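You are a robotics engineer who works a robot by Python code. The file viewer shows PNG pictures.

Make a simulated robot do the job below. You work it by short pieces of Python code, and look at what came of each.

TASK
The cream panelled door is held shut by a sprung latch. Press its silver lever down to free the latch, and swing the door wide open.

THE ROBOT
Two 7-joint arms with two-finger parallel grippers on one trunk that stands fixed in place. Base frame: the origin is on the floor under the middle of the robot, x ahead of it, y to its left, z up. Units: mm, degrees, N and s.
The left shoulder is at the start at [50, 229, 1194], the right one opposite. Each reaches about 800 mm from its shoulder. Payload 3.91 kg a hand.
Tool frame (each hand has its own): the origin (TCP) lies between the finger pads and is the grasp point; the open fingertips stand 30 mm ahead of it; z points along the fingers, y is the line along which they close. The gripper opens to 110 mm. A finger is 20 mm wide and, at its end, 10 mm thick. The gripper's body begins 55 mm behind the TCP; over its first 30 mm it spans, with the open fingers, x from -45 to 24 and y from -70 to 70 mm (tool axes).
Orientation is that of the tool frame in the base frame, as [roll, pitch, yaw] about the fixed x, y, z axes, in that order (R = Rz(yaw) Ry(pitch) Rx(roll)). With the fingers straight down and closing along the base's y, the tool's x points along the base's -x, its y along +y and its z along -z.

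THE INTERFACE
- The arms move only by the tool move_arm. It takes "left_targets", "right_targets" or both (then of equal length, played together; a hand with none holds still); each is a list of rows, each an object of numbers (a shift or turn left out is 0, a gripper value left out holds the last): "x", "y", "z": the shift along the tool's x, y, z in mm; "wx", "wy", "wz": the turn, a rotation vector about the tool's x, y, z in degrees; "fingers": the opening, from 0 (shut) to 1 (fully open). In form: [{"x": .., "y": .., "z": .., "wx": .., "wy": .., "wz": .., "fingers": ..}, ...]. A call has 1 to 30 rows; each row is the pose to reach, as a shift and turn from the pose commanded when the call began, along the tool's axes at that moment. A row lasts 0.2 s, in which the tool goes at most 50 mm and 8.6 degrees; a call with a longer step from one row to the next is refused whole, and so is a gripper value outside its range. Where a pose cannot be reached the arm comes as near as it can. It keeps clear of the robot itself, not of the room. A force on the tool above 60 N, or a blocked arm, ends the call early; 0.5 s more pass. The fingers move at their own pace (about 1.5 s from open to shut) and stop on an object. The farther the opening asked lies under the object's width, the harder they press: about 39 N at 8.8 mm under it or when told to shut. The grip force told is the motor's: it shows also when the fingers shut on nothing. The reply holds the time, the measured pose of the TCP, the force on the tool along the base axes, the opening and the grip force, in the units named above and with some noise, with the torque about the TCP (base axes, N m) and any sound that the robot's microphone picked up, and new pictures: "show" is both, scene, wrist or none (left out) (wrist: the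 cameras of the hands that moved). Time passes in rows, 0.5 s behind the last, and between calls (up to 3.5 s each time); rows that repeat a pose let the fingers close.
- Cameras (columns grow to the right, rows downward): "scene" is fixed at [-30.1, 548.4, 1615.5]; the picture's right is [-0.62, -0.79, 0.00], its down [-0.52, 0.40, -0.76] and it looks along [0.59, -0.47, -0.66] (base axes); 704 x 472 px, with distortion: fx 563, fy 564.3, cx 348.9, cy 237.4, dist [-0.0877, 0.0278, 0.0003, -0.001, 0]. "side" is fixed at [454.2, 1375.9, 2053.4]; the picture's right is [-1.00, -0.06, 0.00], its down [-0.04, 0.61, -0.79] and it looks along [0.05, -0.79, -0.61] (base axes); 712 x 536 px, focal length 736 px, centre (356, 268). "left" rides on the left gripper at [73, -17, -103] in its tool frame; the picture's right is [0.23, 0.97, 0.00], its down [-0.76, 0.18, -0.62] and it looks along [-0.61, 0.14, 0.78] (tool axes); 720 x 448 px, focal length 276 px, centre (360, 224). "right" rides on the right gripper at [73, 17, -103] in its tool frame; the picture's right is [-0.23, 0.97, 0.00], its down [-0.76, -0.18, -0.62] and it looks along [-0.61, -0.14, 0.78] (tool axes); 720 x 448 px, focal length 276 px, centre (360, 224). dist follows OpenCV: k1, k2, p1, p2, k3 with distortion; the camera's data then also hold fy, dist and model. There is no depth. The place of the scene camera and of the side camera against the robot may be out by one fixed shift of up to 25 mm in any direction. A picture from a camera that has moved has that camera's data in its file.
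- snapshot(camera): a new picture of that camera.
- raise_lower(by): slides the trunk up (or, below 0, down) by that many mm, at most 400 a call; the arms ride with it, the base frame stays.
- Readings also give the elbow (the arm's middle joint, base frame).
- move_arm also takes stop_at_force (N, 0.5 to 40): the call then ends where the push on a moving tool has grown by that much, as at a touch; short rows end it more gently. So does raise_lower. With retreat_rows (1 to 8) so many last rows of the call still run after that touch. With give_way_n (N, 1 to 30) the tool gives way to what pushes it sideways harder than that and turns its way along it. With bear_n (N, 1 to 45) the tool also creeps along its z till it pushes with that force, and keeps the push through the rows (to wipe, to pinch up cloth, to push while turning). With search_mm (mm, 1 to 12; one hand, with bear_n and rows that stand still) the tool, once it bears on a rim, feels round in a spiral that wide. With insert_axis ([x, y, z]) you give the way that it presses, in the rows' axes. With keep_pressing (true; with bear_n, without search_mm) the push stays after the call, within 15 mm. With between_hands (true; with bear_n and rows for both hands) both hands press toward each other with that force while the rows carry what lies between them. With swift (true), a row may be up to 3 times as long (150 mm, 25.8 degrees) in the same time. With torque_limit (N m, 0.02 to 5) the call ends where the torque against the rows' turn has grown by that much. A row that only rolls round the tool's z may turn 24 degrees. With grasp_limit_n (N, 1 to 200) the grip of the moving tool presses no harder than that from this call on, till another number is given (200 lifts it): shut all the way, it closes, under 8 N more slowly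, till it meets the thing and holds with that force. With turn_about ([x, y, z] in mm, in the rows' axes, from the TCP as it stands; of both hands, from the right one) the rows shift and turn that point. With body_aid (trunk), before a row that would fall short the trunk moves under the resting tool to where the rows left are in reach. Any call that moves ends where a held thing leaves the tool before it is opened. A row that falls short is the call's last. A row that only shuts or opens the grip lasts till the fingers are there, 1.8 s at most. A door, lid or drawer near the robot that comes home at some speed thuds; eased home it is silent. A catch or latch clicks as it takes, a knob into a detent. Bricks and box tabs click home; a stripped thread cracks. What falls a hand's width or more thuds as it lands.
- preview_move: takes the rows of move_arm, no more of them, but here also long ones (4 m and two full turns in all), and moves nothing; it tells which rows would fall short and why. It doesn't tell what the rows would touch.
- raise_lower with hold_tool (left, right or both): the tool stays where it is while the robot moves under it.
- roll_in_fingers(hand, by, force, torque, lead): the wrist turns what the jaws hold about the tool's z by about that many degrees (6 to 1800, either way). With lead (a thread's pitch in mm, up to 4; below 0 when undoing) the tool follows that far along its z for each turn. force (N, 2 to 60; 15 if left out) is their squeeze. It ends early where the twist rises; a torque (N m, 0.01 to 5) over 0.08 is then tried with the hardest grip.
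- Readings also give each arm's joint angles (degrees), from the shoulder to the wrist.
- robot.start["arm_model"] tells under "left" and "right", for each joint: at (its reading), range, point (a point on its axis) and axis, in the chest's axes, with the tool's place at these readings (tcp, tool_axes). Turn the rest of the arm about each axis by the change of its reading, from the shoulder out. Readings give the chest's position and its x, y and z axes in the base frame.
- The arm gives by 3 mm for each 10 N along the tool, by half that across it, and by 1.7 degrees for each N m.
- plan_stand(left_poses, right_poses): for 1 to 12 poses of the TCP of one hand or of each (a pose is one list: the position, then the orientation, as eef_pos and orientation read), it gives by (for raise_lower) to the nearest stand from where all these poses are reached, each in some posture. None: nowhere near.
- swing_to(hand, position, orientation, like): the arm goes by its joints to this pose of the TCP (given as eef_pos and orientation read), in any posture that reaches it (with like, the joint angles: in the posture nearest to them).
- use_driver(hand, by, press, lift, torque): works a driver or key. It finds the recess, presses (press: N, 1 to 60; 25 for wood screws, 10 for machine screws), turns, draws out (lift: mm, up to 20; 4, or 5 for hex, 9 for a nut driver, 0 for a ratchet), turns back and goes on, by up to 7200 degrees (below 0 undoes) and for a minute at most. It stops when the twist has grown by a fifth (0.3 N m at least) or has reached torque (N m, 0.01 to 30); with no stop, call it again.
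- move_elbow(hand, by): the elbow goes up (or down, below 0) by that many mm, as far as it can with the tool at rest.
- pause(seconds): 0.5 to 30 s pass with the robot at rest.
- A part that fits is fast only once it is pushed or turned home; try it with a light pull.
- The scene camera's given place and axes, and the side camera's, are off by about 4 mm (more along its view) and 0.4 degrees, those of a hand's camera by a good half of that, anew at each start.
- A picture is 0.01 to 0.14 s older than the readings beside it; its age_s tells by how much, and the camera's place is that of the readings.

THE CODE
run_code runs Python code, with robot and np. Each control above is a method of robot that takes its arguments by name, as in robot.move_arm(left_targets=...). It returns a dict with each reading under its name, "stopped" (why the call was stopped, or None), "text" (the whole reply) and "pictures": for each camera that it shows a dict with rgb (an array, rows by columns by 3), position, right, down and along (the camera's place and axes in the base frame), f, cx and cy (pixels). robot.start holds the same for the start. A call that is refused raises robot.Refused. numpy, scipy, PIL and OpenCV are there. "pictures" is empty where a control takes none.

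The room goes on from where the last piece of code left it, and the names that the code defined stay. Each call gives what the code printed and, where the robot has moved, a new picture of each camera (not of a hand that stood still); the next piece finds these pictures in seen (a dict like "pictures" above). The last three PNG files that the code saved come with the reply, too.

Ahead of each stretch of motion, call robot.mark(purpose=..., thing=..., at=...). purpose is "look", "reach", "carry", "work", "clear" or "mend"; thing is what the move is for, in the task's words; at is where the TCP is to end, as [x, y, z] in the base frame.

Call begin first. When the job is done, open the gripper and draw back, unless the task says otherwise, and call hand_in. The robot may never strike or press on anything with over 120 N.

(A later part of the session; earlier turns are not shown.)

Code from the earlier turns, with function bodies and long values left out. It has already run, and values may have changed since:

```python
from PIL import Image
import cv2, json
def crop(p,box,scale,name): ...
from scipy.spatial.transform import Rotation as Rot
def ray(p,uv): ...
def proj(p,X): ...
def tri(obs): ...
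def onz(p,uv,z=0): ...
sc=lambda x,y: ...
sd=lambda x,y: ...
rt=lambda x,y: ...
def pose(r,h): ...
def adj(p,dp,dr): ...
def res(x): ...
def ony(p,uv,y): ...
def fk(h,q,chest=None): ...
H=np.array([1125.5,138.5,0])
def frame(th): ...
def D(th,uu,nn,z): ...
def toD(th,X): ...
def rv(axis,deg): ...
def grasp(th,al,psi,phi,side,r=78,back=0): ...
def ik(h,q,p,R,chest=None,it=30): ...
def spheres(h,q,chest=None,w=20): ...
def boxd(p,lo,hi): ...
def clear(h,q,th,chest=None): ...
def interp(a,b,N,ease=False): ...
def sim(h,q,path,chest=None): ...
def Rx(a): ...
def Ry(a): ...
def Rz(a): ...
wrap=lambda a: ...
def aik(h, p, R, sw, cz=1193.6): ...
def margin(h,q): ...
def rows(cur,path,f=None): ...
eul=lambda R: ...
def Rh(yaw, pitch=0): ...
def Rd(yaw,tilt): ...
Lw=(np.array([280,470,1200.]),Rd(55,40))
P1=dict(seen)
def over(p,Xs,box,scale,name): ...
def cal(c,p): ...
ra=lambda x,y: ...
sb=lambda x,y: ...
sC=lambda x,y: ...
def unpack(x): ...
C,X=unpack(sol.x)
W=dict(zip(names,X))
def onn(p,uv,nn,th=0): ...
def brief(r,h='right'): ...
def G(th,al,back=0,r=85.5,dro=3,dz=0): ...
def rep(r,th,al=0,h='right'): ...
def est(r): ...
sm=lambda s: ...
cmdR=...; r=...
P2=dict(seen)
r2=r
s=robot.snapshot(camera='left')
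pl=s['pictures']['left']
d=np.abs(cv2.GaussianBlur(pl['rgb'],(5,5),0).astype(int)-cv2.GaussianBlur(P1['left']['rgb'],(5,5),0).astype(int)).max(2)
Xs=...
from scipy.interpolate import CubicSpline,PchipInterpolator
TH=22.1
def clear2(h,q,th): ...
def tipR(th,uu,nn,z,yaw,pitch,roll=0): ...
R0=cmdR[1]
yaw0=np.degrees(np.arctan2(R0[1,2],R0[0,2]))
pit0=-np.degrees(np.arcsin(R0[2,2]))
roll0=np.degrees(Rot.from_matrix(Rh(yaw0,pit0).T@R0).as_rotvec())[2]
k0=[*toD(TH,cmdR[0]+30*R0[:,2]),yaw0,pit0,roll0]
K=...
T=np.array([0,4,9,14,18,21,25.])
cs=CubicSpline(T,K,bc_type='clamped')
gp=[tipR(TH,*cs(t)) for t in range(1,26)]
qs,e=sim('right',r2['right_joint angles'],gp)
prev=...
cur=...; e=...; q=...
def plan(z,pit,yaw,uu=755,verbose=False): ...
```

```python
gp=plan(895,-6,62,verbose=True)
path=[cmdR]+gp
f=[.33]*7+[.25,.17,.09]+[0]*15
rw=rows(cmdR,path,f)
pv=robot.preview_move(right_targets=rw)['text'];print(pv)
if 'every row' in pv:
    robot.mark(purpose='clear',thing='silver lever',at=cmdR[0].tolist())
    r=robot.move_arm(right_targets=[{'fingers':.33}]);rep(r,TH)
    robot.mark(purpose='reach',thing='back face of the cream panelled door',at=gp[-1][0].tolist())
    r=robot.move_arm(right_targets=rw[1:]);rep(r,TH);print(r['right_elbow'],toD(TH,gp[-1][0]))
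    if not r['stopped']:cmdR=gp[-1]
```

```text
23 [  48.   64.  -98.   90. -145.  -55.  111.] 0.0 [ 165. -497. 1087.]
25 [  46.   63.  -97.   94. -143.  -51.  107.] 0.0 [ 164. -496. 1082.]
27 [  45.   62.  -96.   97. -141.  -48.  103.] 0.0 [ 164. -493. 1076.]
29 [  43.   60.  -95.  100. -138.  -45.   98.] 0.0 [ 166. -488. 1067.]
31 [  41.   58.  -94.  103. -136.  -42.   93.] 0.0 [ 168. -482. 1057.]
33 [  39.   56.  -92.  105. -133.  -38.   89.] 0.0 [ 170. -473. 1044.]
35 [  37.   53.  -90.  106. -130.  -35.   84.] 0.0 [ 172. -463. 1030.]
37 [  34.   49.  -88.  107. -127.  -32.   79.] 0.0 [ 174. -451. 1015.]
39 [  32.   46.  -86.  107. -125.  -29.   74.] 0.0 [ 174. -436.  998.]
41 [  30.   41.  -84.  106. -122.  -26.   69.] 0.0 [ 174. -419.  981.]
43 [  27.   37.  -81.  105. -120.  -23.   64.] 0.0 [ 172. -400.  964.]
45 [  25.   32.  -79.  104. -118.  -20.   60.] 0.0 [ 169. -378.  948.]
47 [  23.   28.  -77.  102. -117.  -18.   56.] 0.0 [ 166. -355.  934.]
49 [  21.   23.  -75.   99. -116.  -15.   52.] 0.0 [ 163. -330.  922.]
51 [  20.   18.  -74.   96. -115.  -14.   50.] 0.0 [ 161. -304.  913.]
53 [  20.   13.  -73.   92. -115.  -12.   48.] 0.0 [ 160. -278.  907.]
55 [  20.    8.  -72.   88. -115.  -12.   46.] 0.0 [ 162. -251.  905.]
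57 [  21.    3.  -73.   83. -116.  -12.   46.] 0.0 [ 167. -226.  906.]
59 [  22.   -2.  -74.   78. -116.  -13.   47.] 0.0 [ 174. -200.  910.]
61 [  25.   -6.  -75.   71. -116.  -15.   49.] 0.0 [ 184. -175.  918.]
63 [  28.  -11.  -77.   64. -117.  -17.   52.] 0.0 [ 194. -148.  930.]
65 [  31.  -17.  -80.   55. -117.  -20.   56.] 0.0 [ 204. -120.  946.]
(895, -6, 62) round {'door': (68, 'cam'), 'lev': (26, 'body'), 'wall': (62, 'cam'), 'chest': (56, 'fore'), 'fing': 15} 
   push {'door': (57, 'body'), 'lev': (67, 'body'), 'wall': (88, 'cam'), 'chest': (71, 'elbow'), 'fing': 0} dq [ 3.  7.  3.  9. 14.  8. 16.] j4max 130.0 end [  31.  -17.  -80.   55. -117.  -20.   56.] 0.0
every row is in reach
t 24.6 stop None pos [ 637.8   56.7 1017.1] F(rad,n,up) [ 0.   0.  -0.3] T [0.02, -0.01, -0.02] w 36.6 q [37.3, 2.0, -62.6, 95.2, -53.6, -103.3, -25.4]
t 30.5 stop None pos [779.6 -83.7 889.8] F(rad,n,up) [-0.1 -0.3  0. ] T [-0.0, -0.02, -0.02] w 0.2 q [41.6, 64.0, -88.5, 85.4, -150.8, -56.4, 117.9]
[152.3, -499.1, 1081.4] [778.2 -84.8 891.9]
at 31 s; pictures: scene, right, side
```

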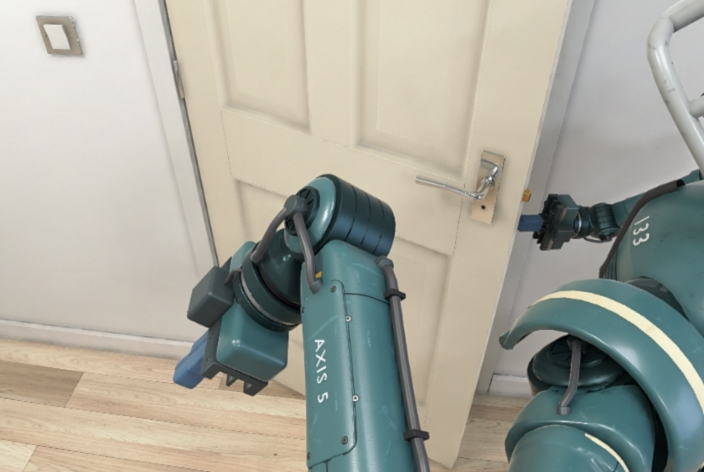

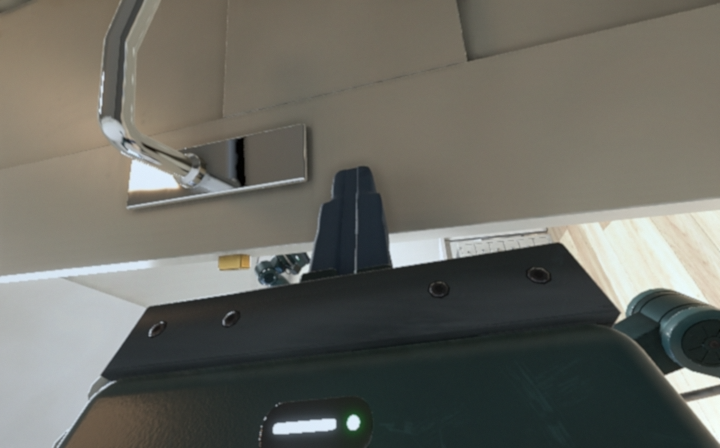

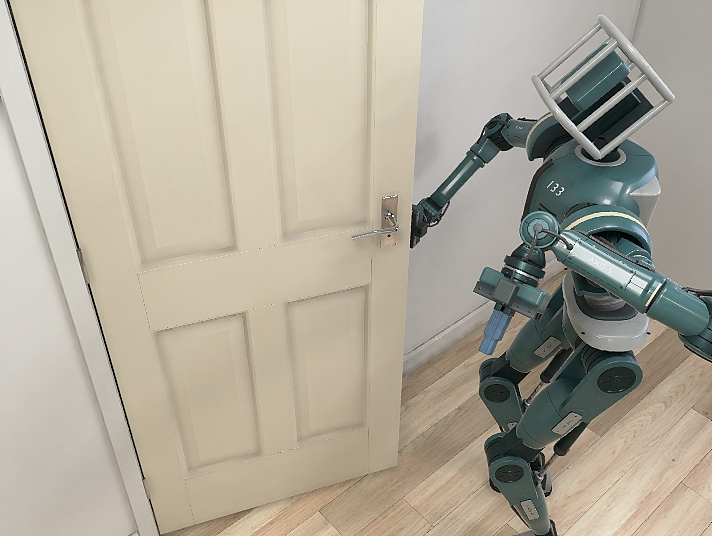

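```python
def prof(a,b,N=30,slow=(.25,.45,.5,.5,.55)):
    M=N-len(slow);i=np.arange(1,M+1)
    v=(.3+.7*sm(i/6))*sm((M+1.2-i)/8)
    v=v/v.sum()*(b-a-sum(slow))
    return a+np.cumsum(np.r_[slow,v])
for end in(68,67,66,65,63):
    ths=prof(20.9,end)
    path=[tipR(t,755-10*sm((t-45)/20),-50,895,62,-6) for t in ths]
    qs,e=sim('right',r['right_joint angles'],path)
    pv=robot.preview_move(right_targets=rows(cmdR,path))['text'];print(end,pv,qs[-1].round(),round(e,3),clear2('right',qs[-1],end))
    if 'every row' in pv and e<.01 and qs[-1][1]>-21:break
else: raise SystemExit
print(np.diff(ths).round(1))
robot.mark(purpose='work',thing='cream panelled door',at=path[-1][0].tolist())
r=robot.move_arm(right_targets=rows(cmdR,path));rep(r,end);print(r['right_elbow'],toD(end,path[-1][0]),r['chest position'],r['left_force'],r['left_eef_pos'])
if not r['stopped']:cmdR=path[-1]
```

```text
68 right hand would fall short: row 27, 28, 29, 30 (row 27: the arm would meet the robot's body; short by 6.0 mm and 0.0 degrees; the last pose is in reach with the trunk moved by -150.0 mm; with body_aid the robot looks for a place from which the rows are in reach) [  41.  -22.  -92.   46. -103.  -26.   58.] 0.074 {'door': (97, 'body'), 'lev': (70, 'body'), 'wall': (376, 'elbow'), 'chest': (65, 'elbow'), 'fing': 19}
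67 right hand would fall short: row 28, 29, 30 (row 28: the arm would meet the robot's body; short by 4.0 mm and 0.0 degrees; the last pose is in reach with the trunk moved by -50.0 mm; with body_aid the robot looks for a place from which the rows are in reach) [  37.  -22.  -86.   45. -112.  -25.   61.] 0.04 {'door': (87, 'body'), 'lev': (71, 'body'), 'wall': (384, 'elbow'), 'chest': (61, 'elbow'), 'fing': 10}
66 every row is in reach [  30.  -20.  -75.   50. -132.  -19.   68.] 0.0 {'door': (81, 'body'), 'lev': (66, 'body'), 'wall': (394, 'elbow'), 'chest': (58, 'elbow'), 'fing': 5}
[0.4 0.5 0.5 0.6 0.8 1.  1.4 1.8 2.  2.1 2.1 2.1 2.1 2.1 2.1 2.1 2.1 2.1
 2.1 2.1 2.1 2.1 2.1 1.9 1.5 1.2 0.8 0.4 0.1]
t 37.4 stop None pos [747.1 -78.9 889.4] F(rad,n,up) [-0.6 -0.5 -0.2] T [0.04, 0.0, 0.0] w 0.2 q [38.0, -19.6, -88.5, 48.7, -107.6, -26.0, 58.4]
[224.4, -104.9, 967.0] [748.6 -79.6 891.9] [-0.1, -1.3, 1194.2] [0.2, -1.6, 0.0] [280.2, 469.1, 1199.6]
at 37 s; pictures: scene, right, side
```

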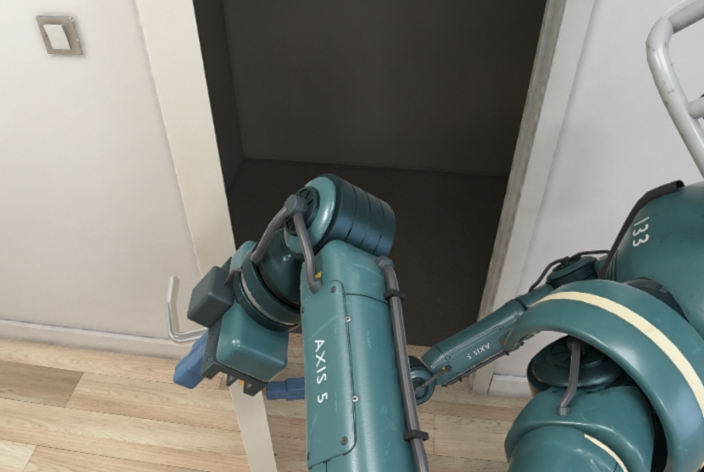

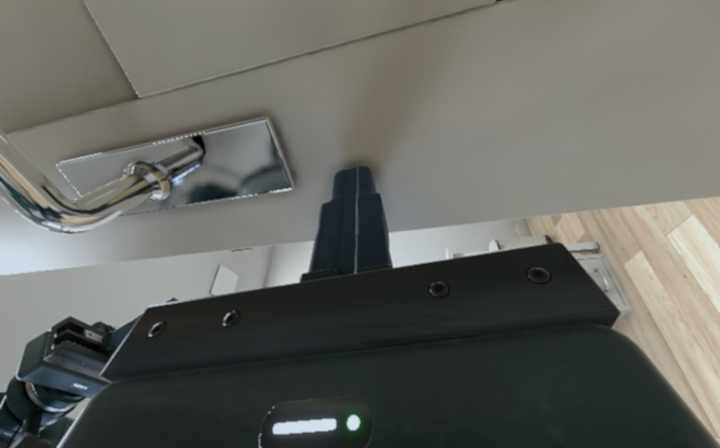

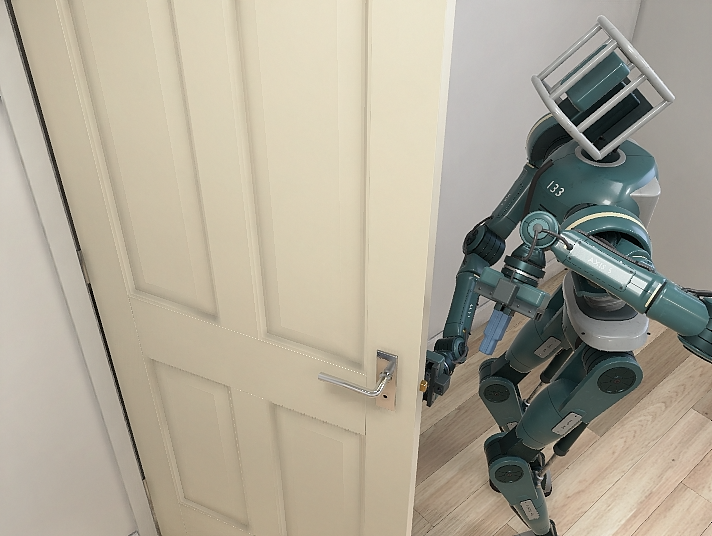

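```python
P3=dict(seen);r3=r
def ang(p,uv,key):
    d=toD(0,W[key]);ts=np.arange(0,120,.1);e=[np.linalg.norm(proj(p,D(t,*d))-uv) for t in ts];return round(ts[np.argmin(e)],1),round(min(e),1)
print(ang(C['side'],(385,397),'key'),ang(C['side'],(320,376),'tip'))
TH2=ang(C['side'],(385,397),'key')[0]
for nn in(-36,-40,-44,-48):print(nn,onn(P3['right'],(268,116),nn,TH2),onn(P3['right'],(294,188),nn,TH2),onn(P3['right'],(56,164),nn,TH2))
print('table leg',np.linalg.norm(onz(P1['left'],(282,17))-H),'other',onz(P1['left'],(583,52)))
for z in(720,900):print([ (X.round(),np.linalg.norm((X-H)[:2]).round()) for X in (onz(P1['left'],uv,z) for uv in((238,142),(568,193)))])
def tipL(th,uu,nn,z,yaw,tilt):
    R=Rd(yaw,tilt);return D(th,uu,nn,z)-30*R[:,2],R
l0=[*toD(TH2,Lw[0]+30*Lw[1][:,2]),55,40];print(np.array(l0))
cs=CubicSpline([0,6,11.],np.array([l0,[825,-68,1185,68,43],[745,-60,1180,70,45]]),bc_type='clamped')
lp=[tipL(TH2,*cs(t)) for t in range(1,12)]
qs,e=sim('left',r3['left_joint angles'],lp);print(e)
for t,q in enumerate(qs):print(cs(t+1)[:3].round(),q.round(),clear2('left',q,TH2))
q=qs[-1];cur=lp[-1]
for th in range(66,92,4):
    g=tipL(th,745,-47,1180,70-(th-65.5)*.8,45);qq,e=sim('left',q,interp(cur,g,4));q=qq[-1];cur=g
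    print(th,q.round(),round(e,3),fk('left',q)[2][3].round(),clear2('left',q,th))
Rend=(np.array([400,60,890.]),Rh(50,-6))
rp=interp(cmdR,Rend,11,True)
qs,e=sim('right',r3['right_joint angles'],rp);print(e,qs[-1].round(),clear2('right',qs[-1],TH2))
print(robot.preview_move(left_targets=rows(Lw,lp),right_targets=rows(cmdR,rp,1))['text'])
```

```text
(np.float64(66.2), np.float64(1.0)) (np.float64(65.7), np.float64(0.5))
-36 [702.5 -36.  938.3] [747.3 -36.  938.8] [ 702.3  -36.  1103.1]
-40 [702.1 -40.  936.3] [745.7 -40.  936.8] [ 701.9  -40.  1096.8]
-44 [701.7 -44.  934.3] [744.1 -44.  934.8] [ 701.5  -44.  1090.6]
-48 [701.2 -48.  932.3] [742.6 -48.  932.7] [ 701.1  -48.  1084.3]
table leg 1007.2443251462608 other [-121.9 1753.5    0. ]
[(array([1226., 1087.,  720.]), np.float64(954.0)), (array([ -55., 1743.,  720.]), np.float64(1992.0))]
[(array([872., 831., 900.]), np.float64(737.0)), (array([  43., 1255.,  900.]), np.float64(1555.0))]
[ 903.6   22.  1177.    55.    40. ]
0.00029220350153938185
[ 901.   17. 1178.] [  56.  114.  -25.  137.   84. -100.   83.] {'door': (53, 'body'), 'lev': (226, 'body'), 'wall': (793, 'fore'), 'chest': (209, 'cam'), 'fing': 104}
[ 893.    3. 1179.] [  50.  109.  -16.  139.   83. -106.   89.] {'door': (44, 'body'), 'lev': (221, 'body'), 'wall': (773, 'fore'), 'chest': (198, 'cam'), 'fing': 94}
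[ 881.  -16. 1181.] [  32.  109.    2.  139.   86. -108.   98.] {'door': (37, 'body'), 'lev': (215, 'body'), 'wall': (745, 'fore'), 'chest': (185, 'cam'), 'fing': 82}
[ 865.  -37. 1183.] [  15.  116.   16.  139.   91. -104.  107.] {'door': (41, 'body'), 'lev': (209, 'body'), 'wall': (713, 'fore'), 'chest': (175, 'cam'), 'fing': 67}
[ 846.  -55. 1184.] [   5.  125.   24.  138.   96. -100.  116.] {'door': (48, 'body'), 'lev': (205, 'body'), 'wall': (680, 'fore'), 'chest': (170, 'cam'), 'fing': 49}
[ 825.  -68. 1185.] [ -3. 132.  28. 135.  99. -98. 121.] {'door': (51, 'body'), 'lev': (203, 'body'), 'wall': (650, 'fore'), 'chest': (173, 'cam'), 'fing': 33}
[ 803.  -73. 1185.] [ -8. 137.  31. 131. 100. -96. 124.] {'door': (56, 'body'), 'lev': (201, 'body'), 'wall': (627, 'fore'), 'chest': (184, 'cam'), 'fing': 24}
[ 781.  -72. 1183.] [-13. 141.  32. 127.  99. -94. 125.] {'door': (55, 'body'), 'lev': (198, 'body'), 'wall': (611, 'fore'), 'chest': (196, 'wrist'), 'fing': 22}
[ 763.  -67. 1182.] [-16. 143.  32. 124.  98. -93. 124.] {'door': (52, 'body'), 'lev': (196, 'body'), 'wall': (601, 'fore'), 'chest': (207, 'fore'), 'fing': 17}
[ 750.  -62. 1181.] [-18. 144.  32. 121.  98. -92. 124.] {'door': (47, 'body'), 'lev': (193, 'body'), 'wall': (596, 'fore'), 'chest': (216, 'fore'), 'fing': 12}
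[ 745.  -60. 1180.] [-19. 144.  32. 121.  97. -92. 123.] {'door': (45, 'body'), 'lev': (192, 'body'), 'wall': (595, 'fore'), 'chest': (219, 'fore'), 'fing': 10}
66 [-18. 143.  31. 120.  96. -91. 122.] 0.0 [ 147.  408. 1429.] {'door': (32, 'body'), 'lev': (189, 'cam'), 'wall': (603, 'fore'), 'chest': (225, 'fore'), 'fing': 0}
70 [-16. 136.  26. 118.  88. -89. 112.] 0.0 [ 131.  439. 1409.] {'door': (32, 'body'), 'lev': (189, 'cam'), 'wall': (651, 'fore'), 'chest': (254, 'fore'), 'fing': 0}
74 [-15. 130.  21. 113.  82. -85. 102.] 0.0 [ 121.  461. 1388.] {'door': (32, 'body'), 'lev': (189, 'cam'), 'wall': (697, 'fore'), 'chest': (266, 'elbow'), 'fing': 0}
78 [-15. 126.  19. 106.  78. -80.  92.] 0.0 [ 118.  476. 1370.] {'door': (31, 'body'), 'lev': (189, 'cam'), 'wall': (743, 'fore'), 'chest': (271, 'elbow'), 'fing': 0}
82 [-18. 124.  18.  96.  77. -73.  82.] 0.0 [ 124.  483. 1357.] {'door': (31, 'body'), 'lev': (189, 'cam'), 'wall': (788, 'fore'), 'chest': (275, 'elbow'), 'fing': 0}
86 [-24. 124.  20.  85.  79. -66.  71.] 0.0 [ 140.  484. 1348.] {'door': (30, 'body'), 'lev': (189, 'cam'), 'wall': (802, 'upper'), 'chest': (277, 'elbow'), 'fing': 0}
90 [-33. 125.  24.  70.  85. -59.  58.] 0.0 [ 168.  478. 1339.] {'door': (30, 'body'), 'lev': (188, 'cam'), 'wall': (796, 'upper'), 'chest': (277, 'elbow'), 'fing': 0}
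0.00021557589201678208 [ 21.  27. -73. 101. -99. -23.  38.] {'door': (327, 'body'), 'lev': (286, 'body'), 'wall': (244, 'elbow'), 'chest': (181, 'fore'), 'fing': 261}
every row is in reach
at 37 s; pictures: scene, side
```

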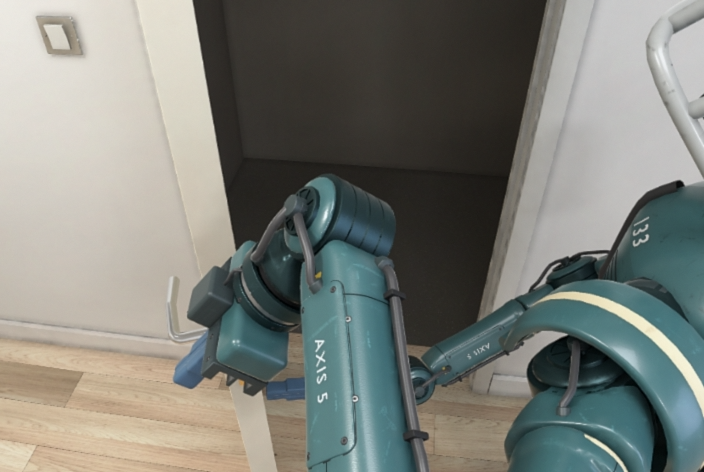

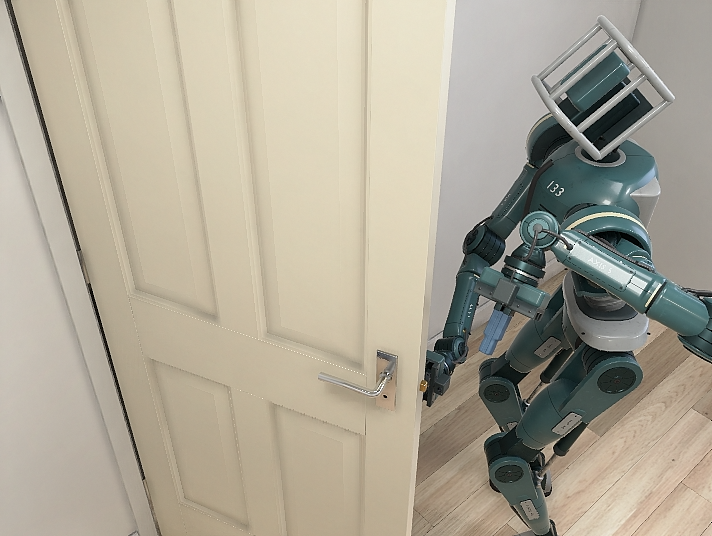

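```python
cs=CubicSpline([0,6,11.],np.array([l0,[827,-72,1185,68,43],[748,-66,1180,70,45]]),bc_type='clamped')
lp=[tipL(TH2,*cs(t)) for t in range(1,12)]
fr=[0,0,0,.12,.25,.38,.5,.63,.76,.9,1]
pv=robot.preview_move(left_targets=rows(Lw,lp),right_targets=rows(cmdR,rp,fr))['text'];print(pv);assert 'every row' in pv
robot.mark(purpose='reach',thing='back face of the cream panelled door',at=lp[-1][0].tolist())
r=robot.move_arm(left_targets=rows(Lw,lp),right_targets=rows(cmdR,rp,fr));rep(r,TH2,h='left');print(toD(TH2,lp[-1][0]))
assert not r['stopped'] and np.linalg.norm(np.array(r['left_eef_pos'])-lp[-1][0])<6 and np.linalg.norm(r['left_force'])<4
cmdL=lp[-1];cmdR=rp[-1]
v=np.array([.25,.45,.5,.5,.6,.8,1.1,1.35,1.5,1.55,1.55,1.5,1.4,1.25,1.1,.95,.8,.7,.65,.6,.6,.55,.55,.5,.45,.35,.2,.1])
t0=TH2-np.degrees(16/748);ths=t0+np.cumsum(v)/v.sum()*(87.5-t0)
path=[tipL(t,748,-50,1180,70-(t-t0)*.8,45) for t in ths]
pv=robot.preview_move(left_targets=rows(cmdL,path))['text'];print(pv);assert 'every row' in pv
robot.mark(purpose='work',thing='cream panelled door',at=path[-1][0].tolist())
r=robot.move_arm(left_targets=rows(cmdL,path));rep(r,87.5,h='left');print(toD(87.5,path[-1][0]))
if not r['stopped']:cmdL=path[-1]
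```

```text
every row is in reach
t 40.7 stop None pos [ 746.5  -87.1 1199.2] F(rad,n,up) [ 0.   0.  -0.2] T [-0.01, 0.01, 0.0] w 0.0 q [-21.6, 140.8, 37.4, 121.3, 95.5, -96.5, 124.8]
[ 747.6  -87.2 1201.2]
every row is in reach
t 46.5 stop None pos [ 746.2  -71.9 1201.3] F(rad,n,up) [ 0.7 -1.  -1. ] T [-0.02, -0.01, -0.03] w 0.0 q [-27.7, 121.3, 25.1, 80.7, 77.8, -66.1, 66.1]
[ 746.3  -71.1 1201.2]
at 47 s; pictures: scene, right, left, side
```

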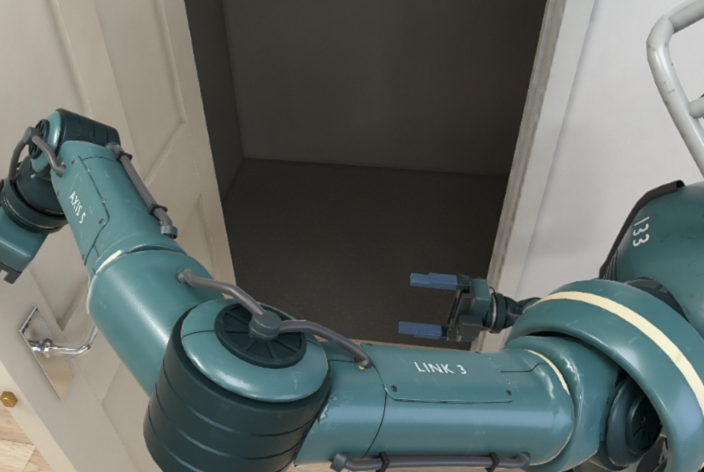

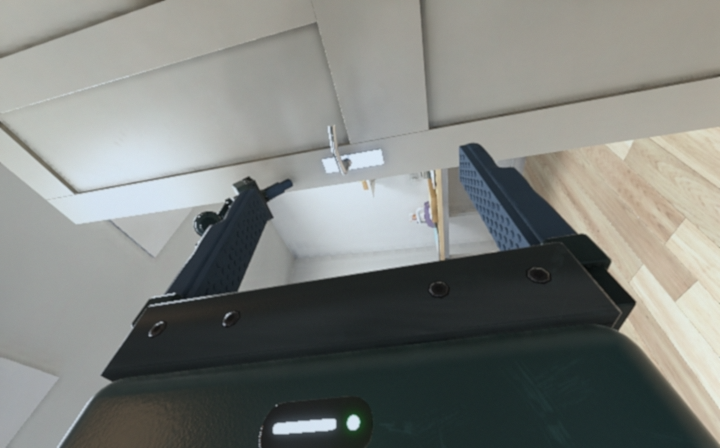

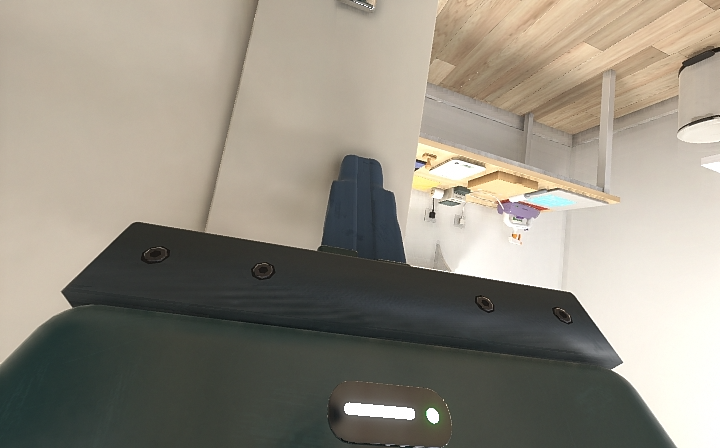

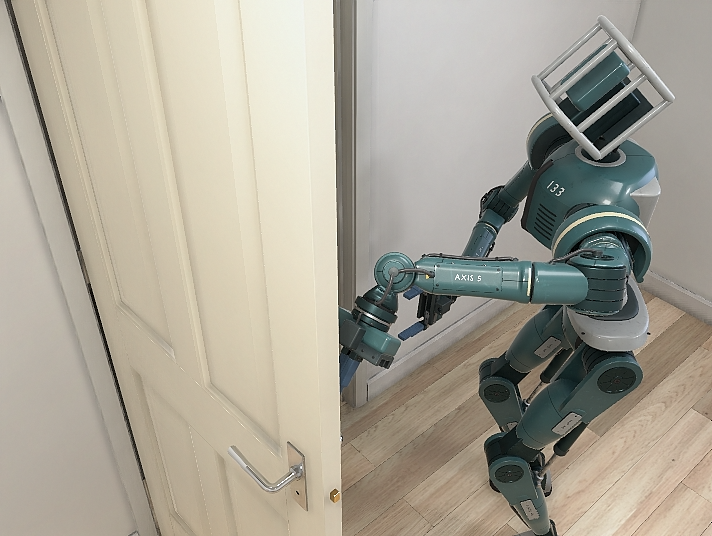

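```python
P4=dict(seen);print(ang(C['side'],(298,493),'key'),ang(C['side'],(230,449),'tip'))
end=(cmdL[0]-170*frame(87.5)[1],cmdL[1])
path=interp(cmdL,end,8,True)
robot.mark(purpose='clear',thing='cream panelled door',at=end[0].tolist())
r=robot.move_arm(left_targets=rows(cmdL,path,[0,.1,.25,.4,.55,.7,.85,1]));brief(r,'left')
s=robot.snapshot(camera='side')['pictures']['side']
a=cv2.cvtColor(P4['side']['rgb'],cv2.COLOR_RGB2GRAY)[430:520,215:345].astype(np.float32);b=cv2.cvtColor(s['rgb'],cv2.COLOR_RGB2GRAY)[430:520,215:345].astype(np.float32)
print('door shift px',cv2.phaseCorrelate(a,b))
```

```text
(np.float64(87.6), np.float64(1.3)) (np.float64(87.2), np.float64(0.8))
{'stopped': None, 'time': 48.6, 'left_eef_pos': [412.1, 465.7, 1201.4], 'left_orientation': [-179.8, 45.1, -128.0], 'left_force': [0.2, 0.8, 0.8], 'left_ft_torque': [0.0, -0.02, 0.02], 'left_width': 109.7, 'left_grip_force': 0.1, 'left_joint angles': [-2.5, 110.6, 19.8, 120.1, 71.3, -90.2, 85.3], 'left_elbow': [74.4, 517.7, 1307.7], "left joints allow a turn about the tool's z of": [260.0, -90.0], 'chest position': [0.1, 0.2, 1193.5]}
door shift px ((0.4758184207435505, 0.15052581772899742), 0.9765605508937757)
at 49 s; pictures: scene, left, side
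```

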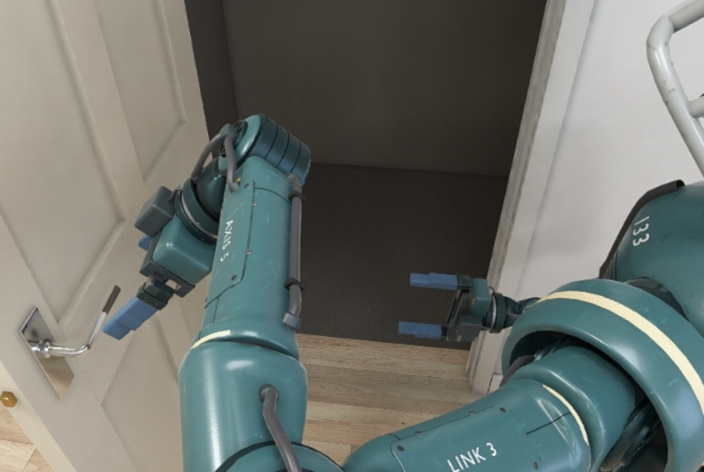

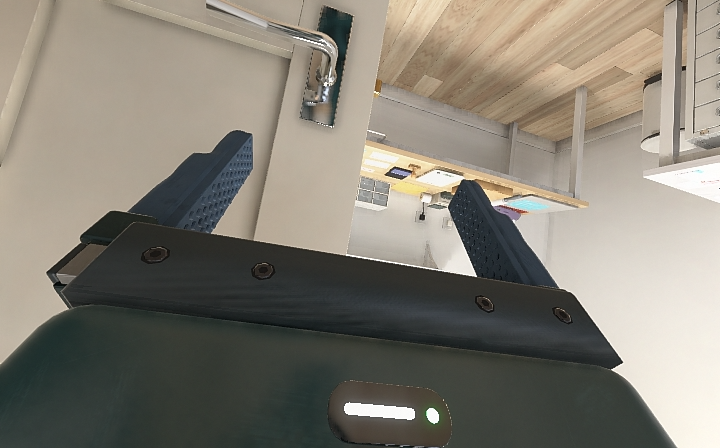

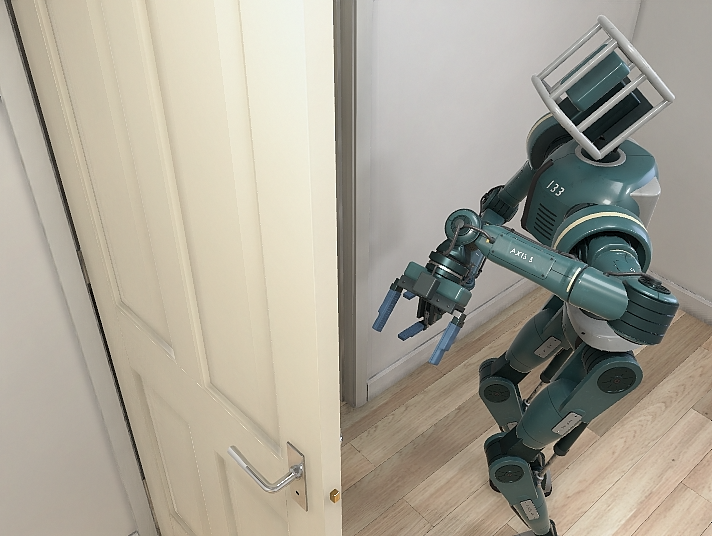

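Request:
hand_in()

```text
Handed in.
```

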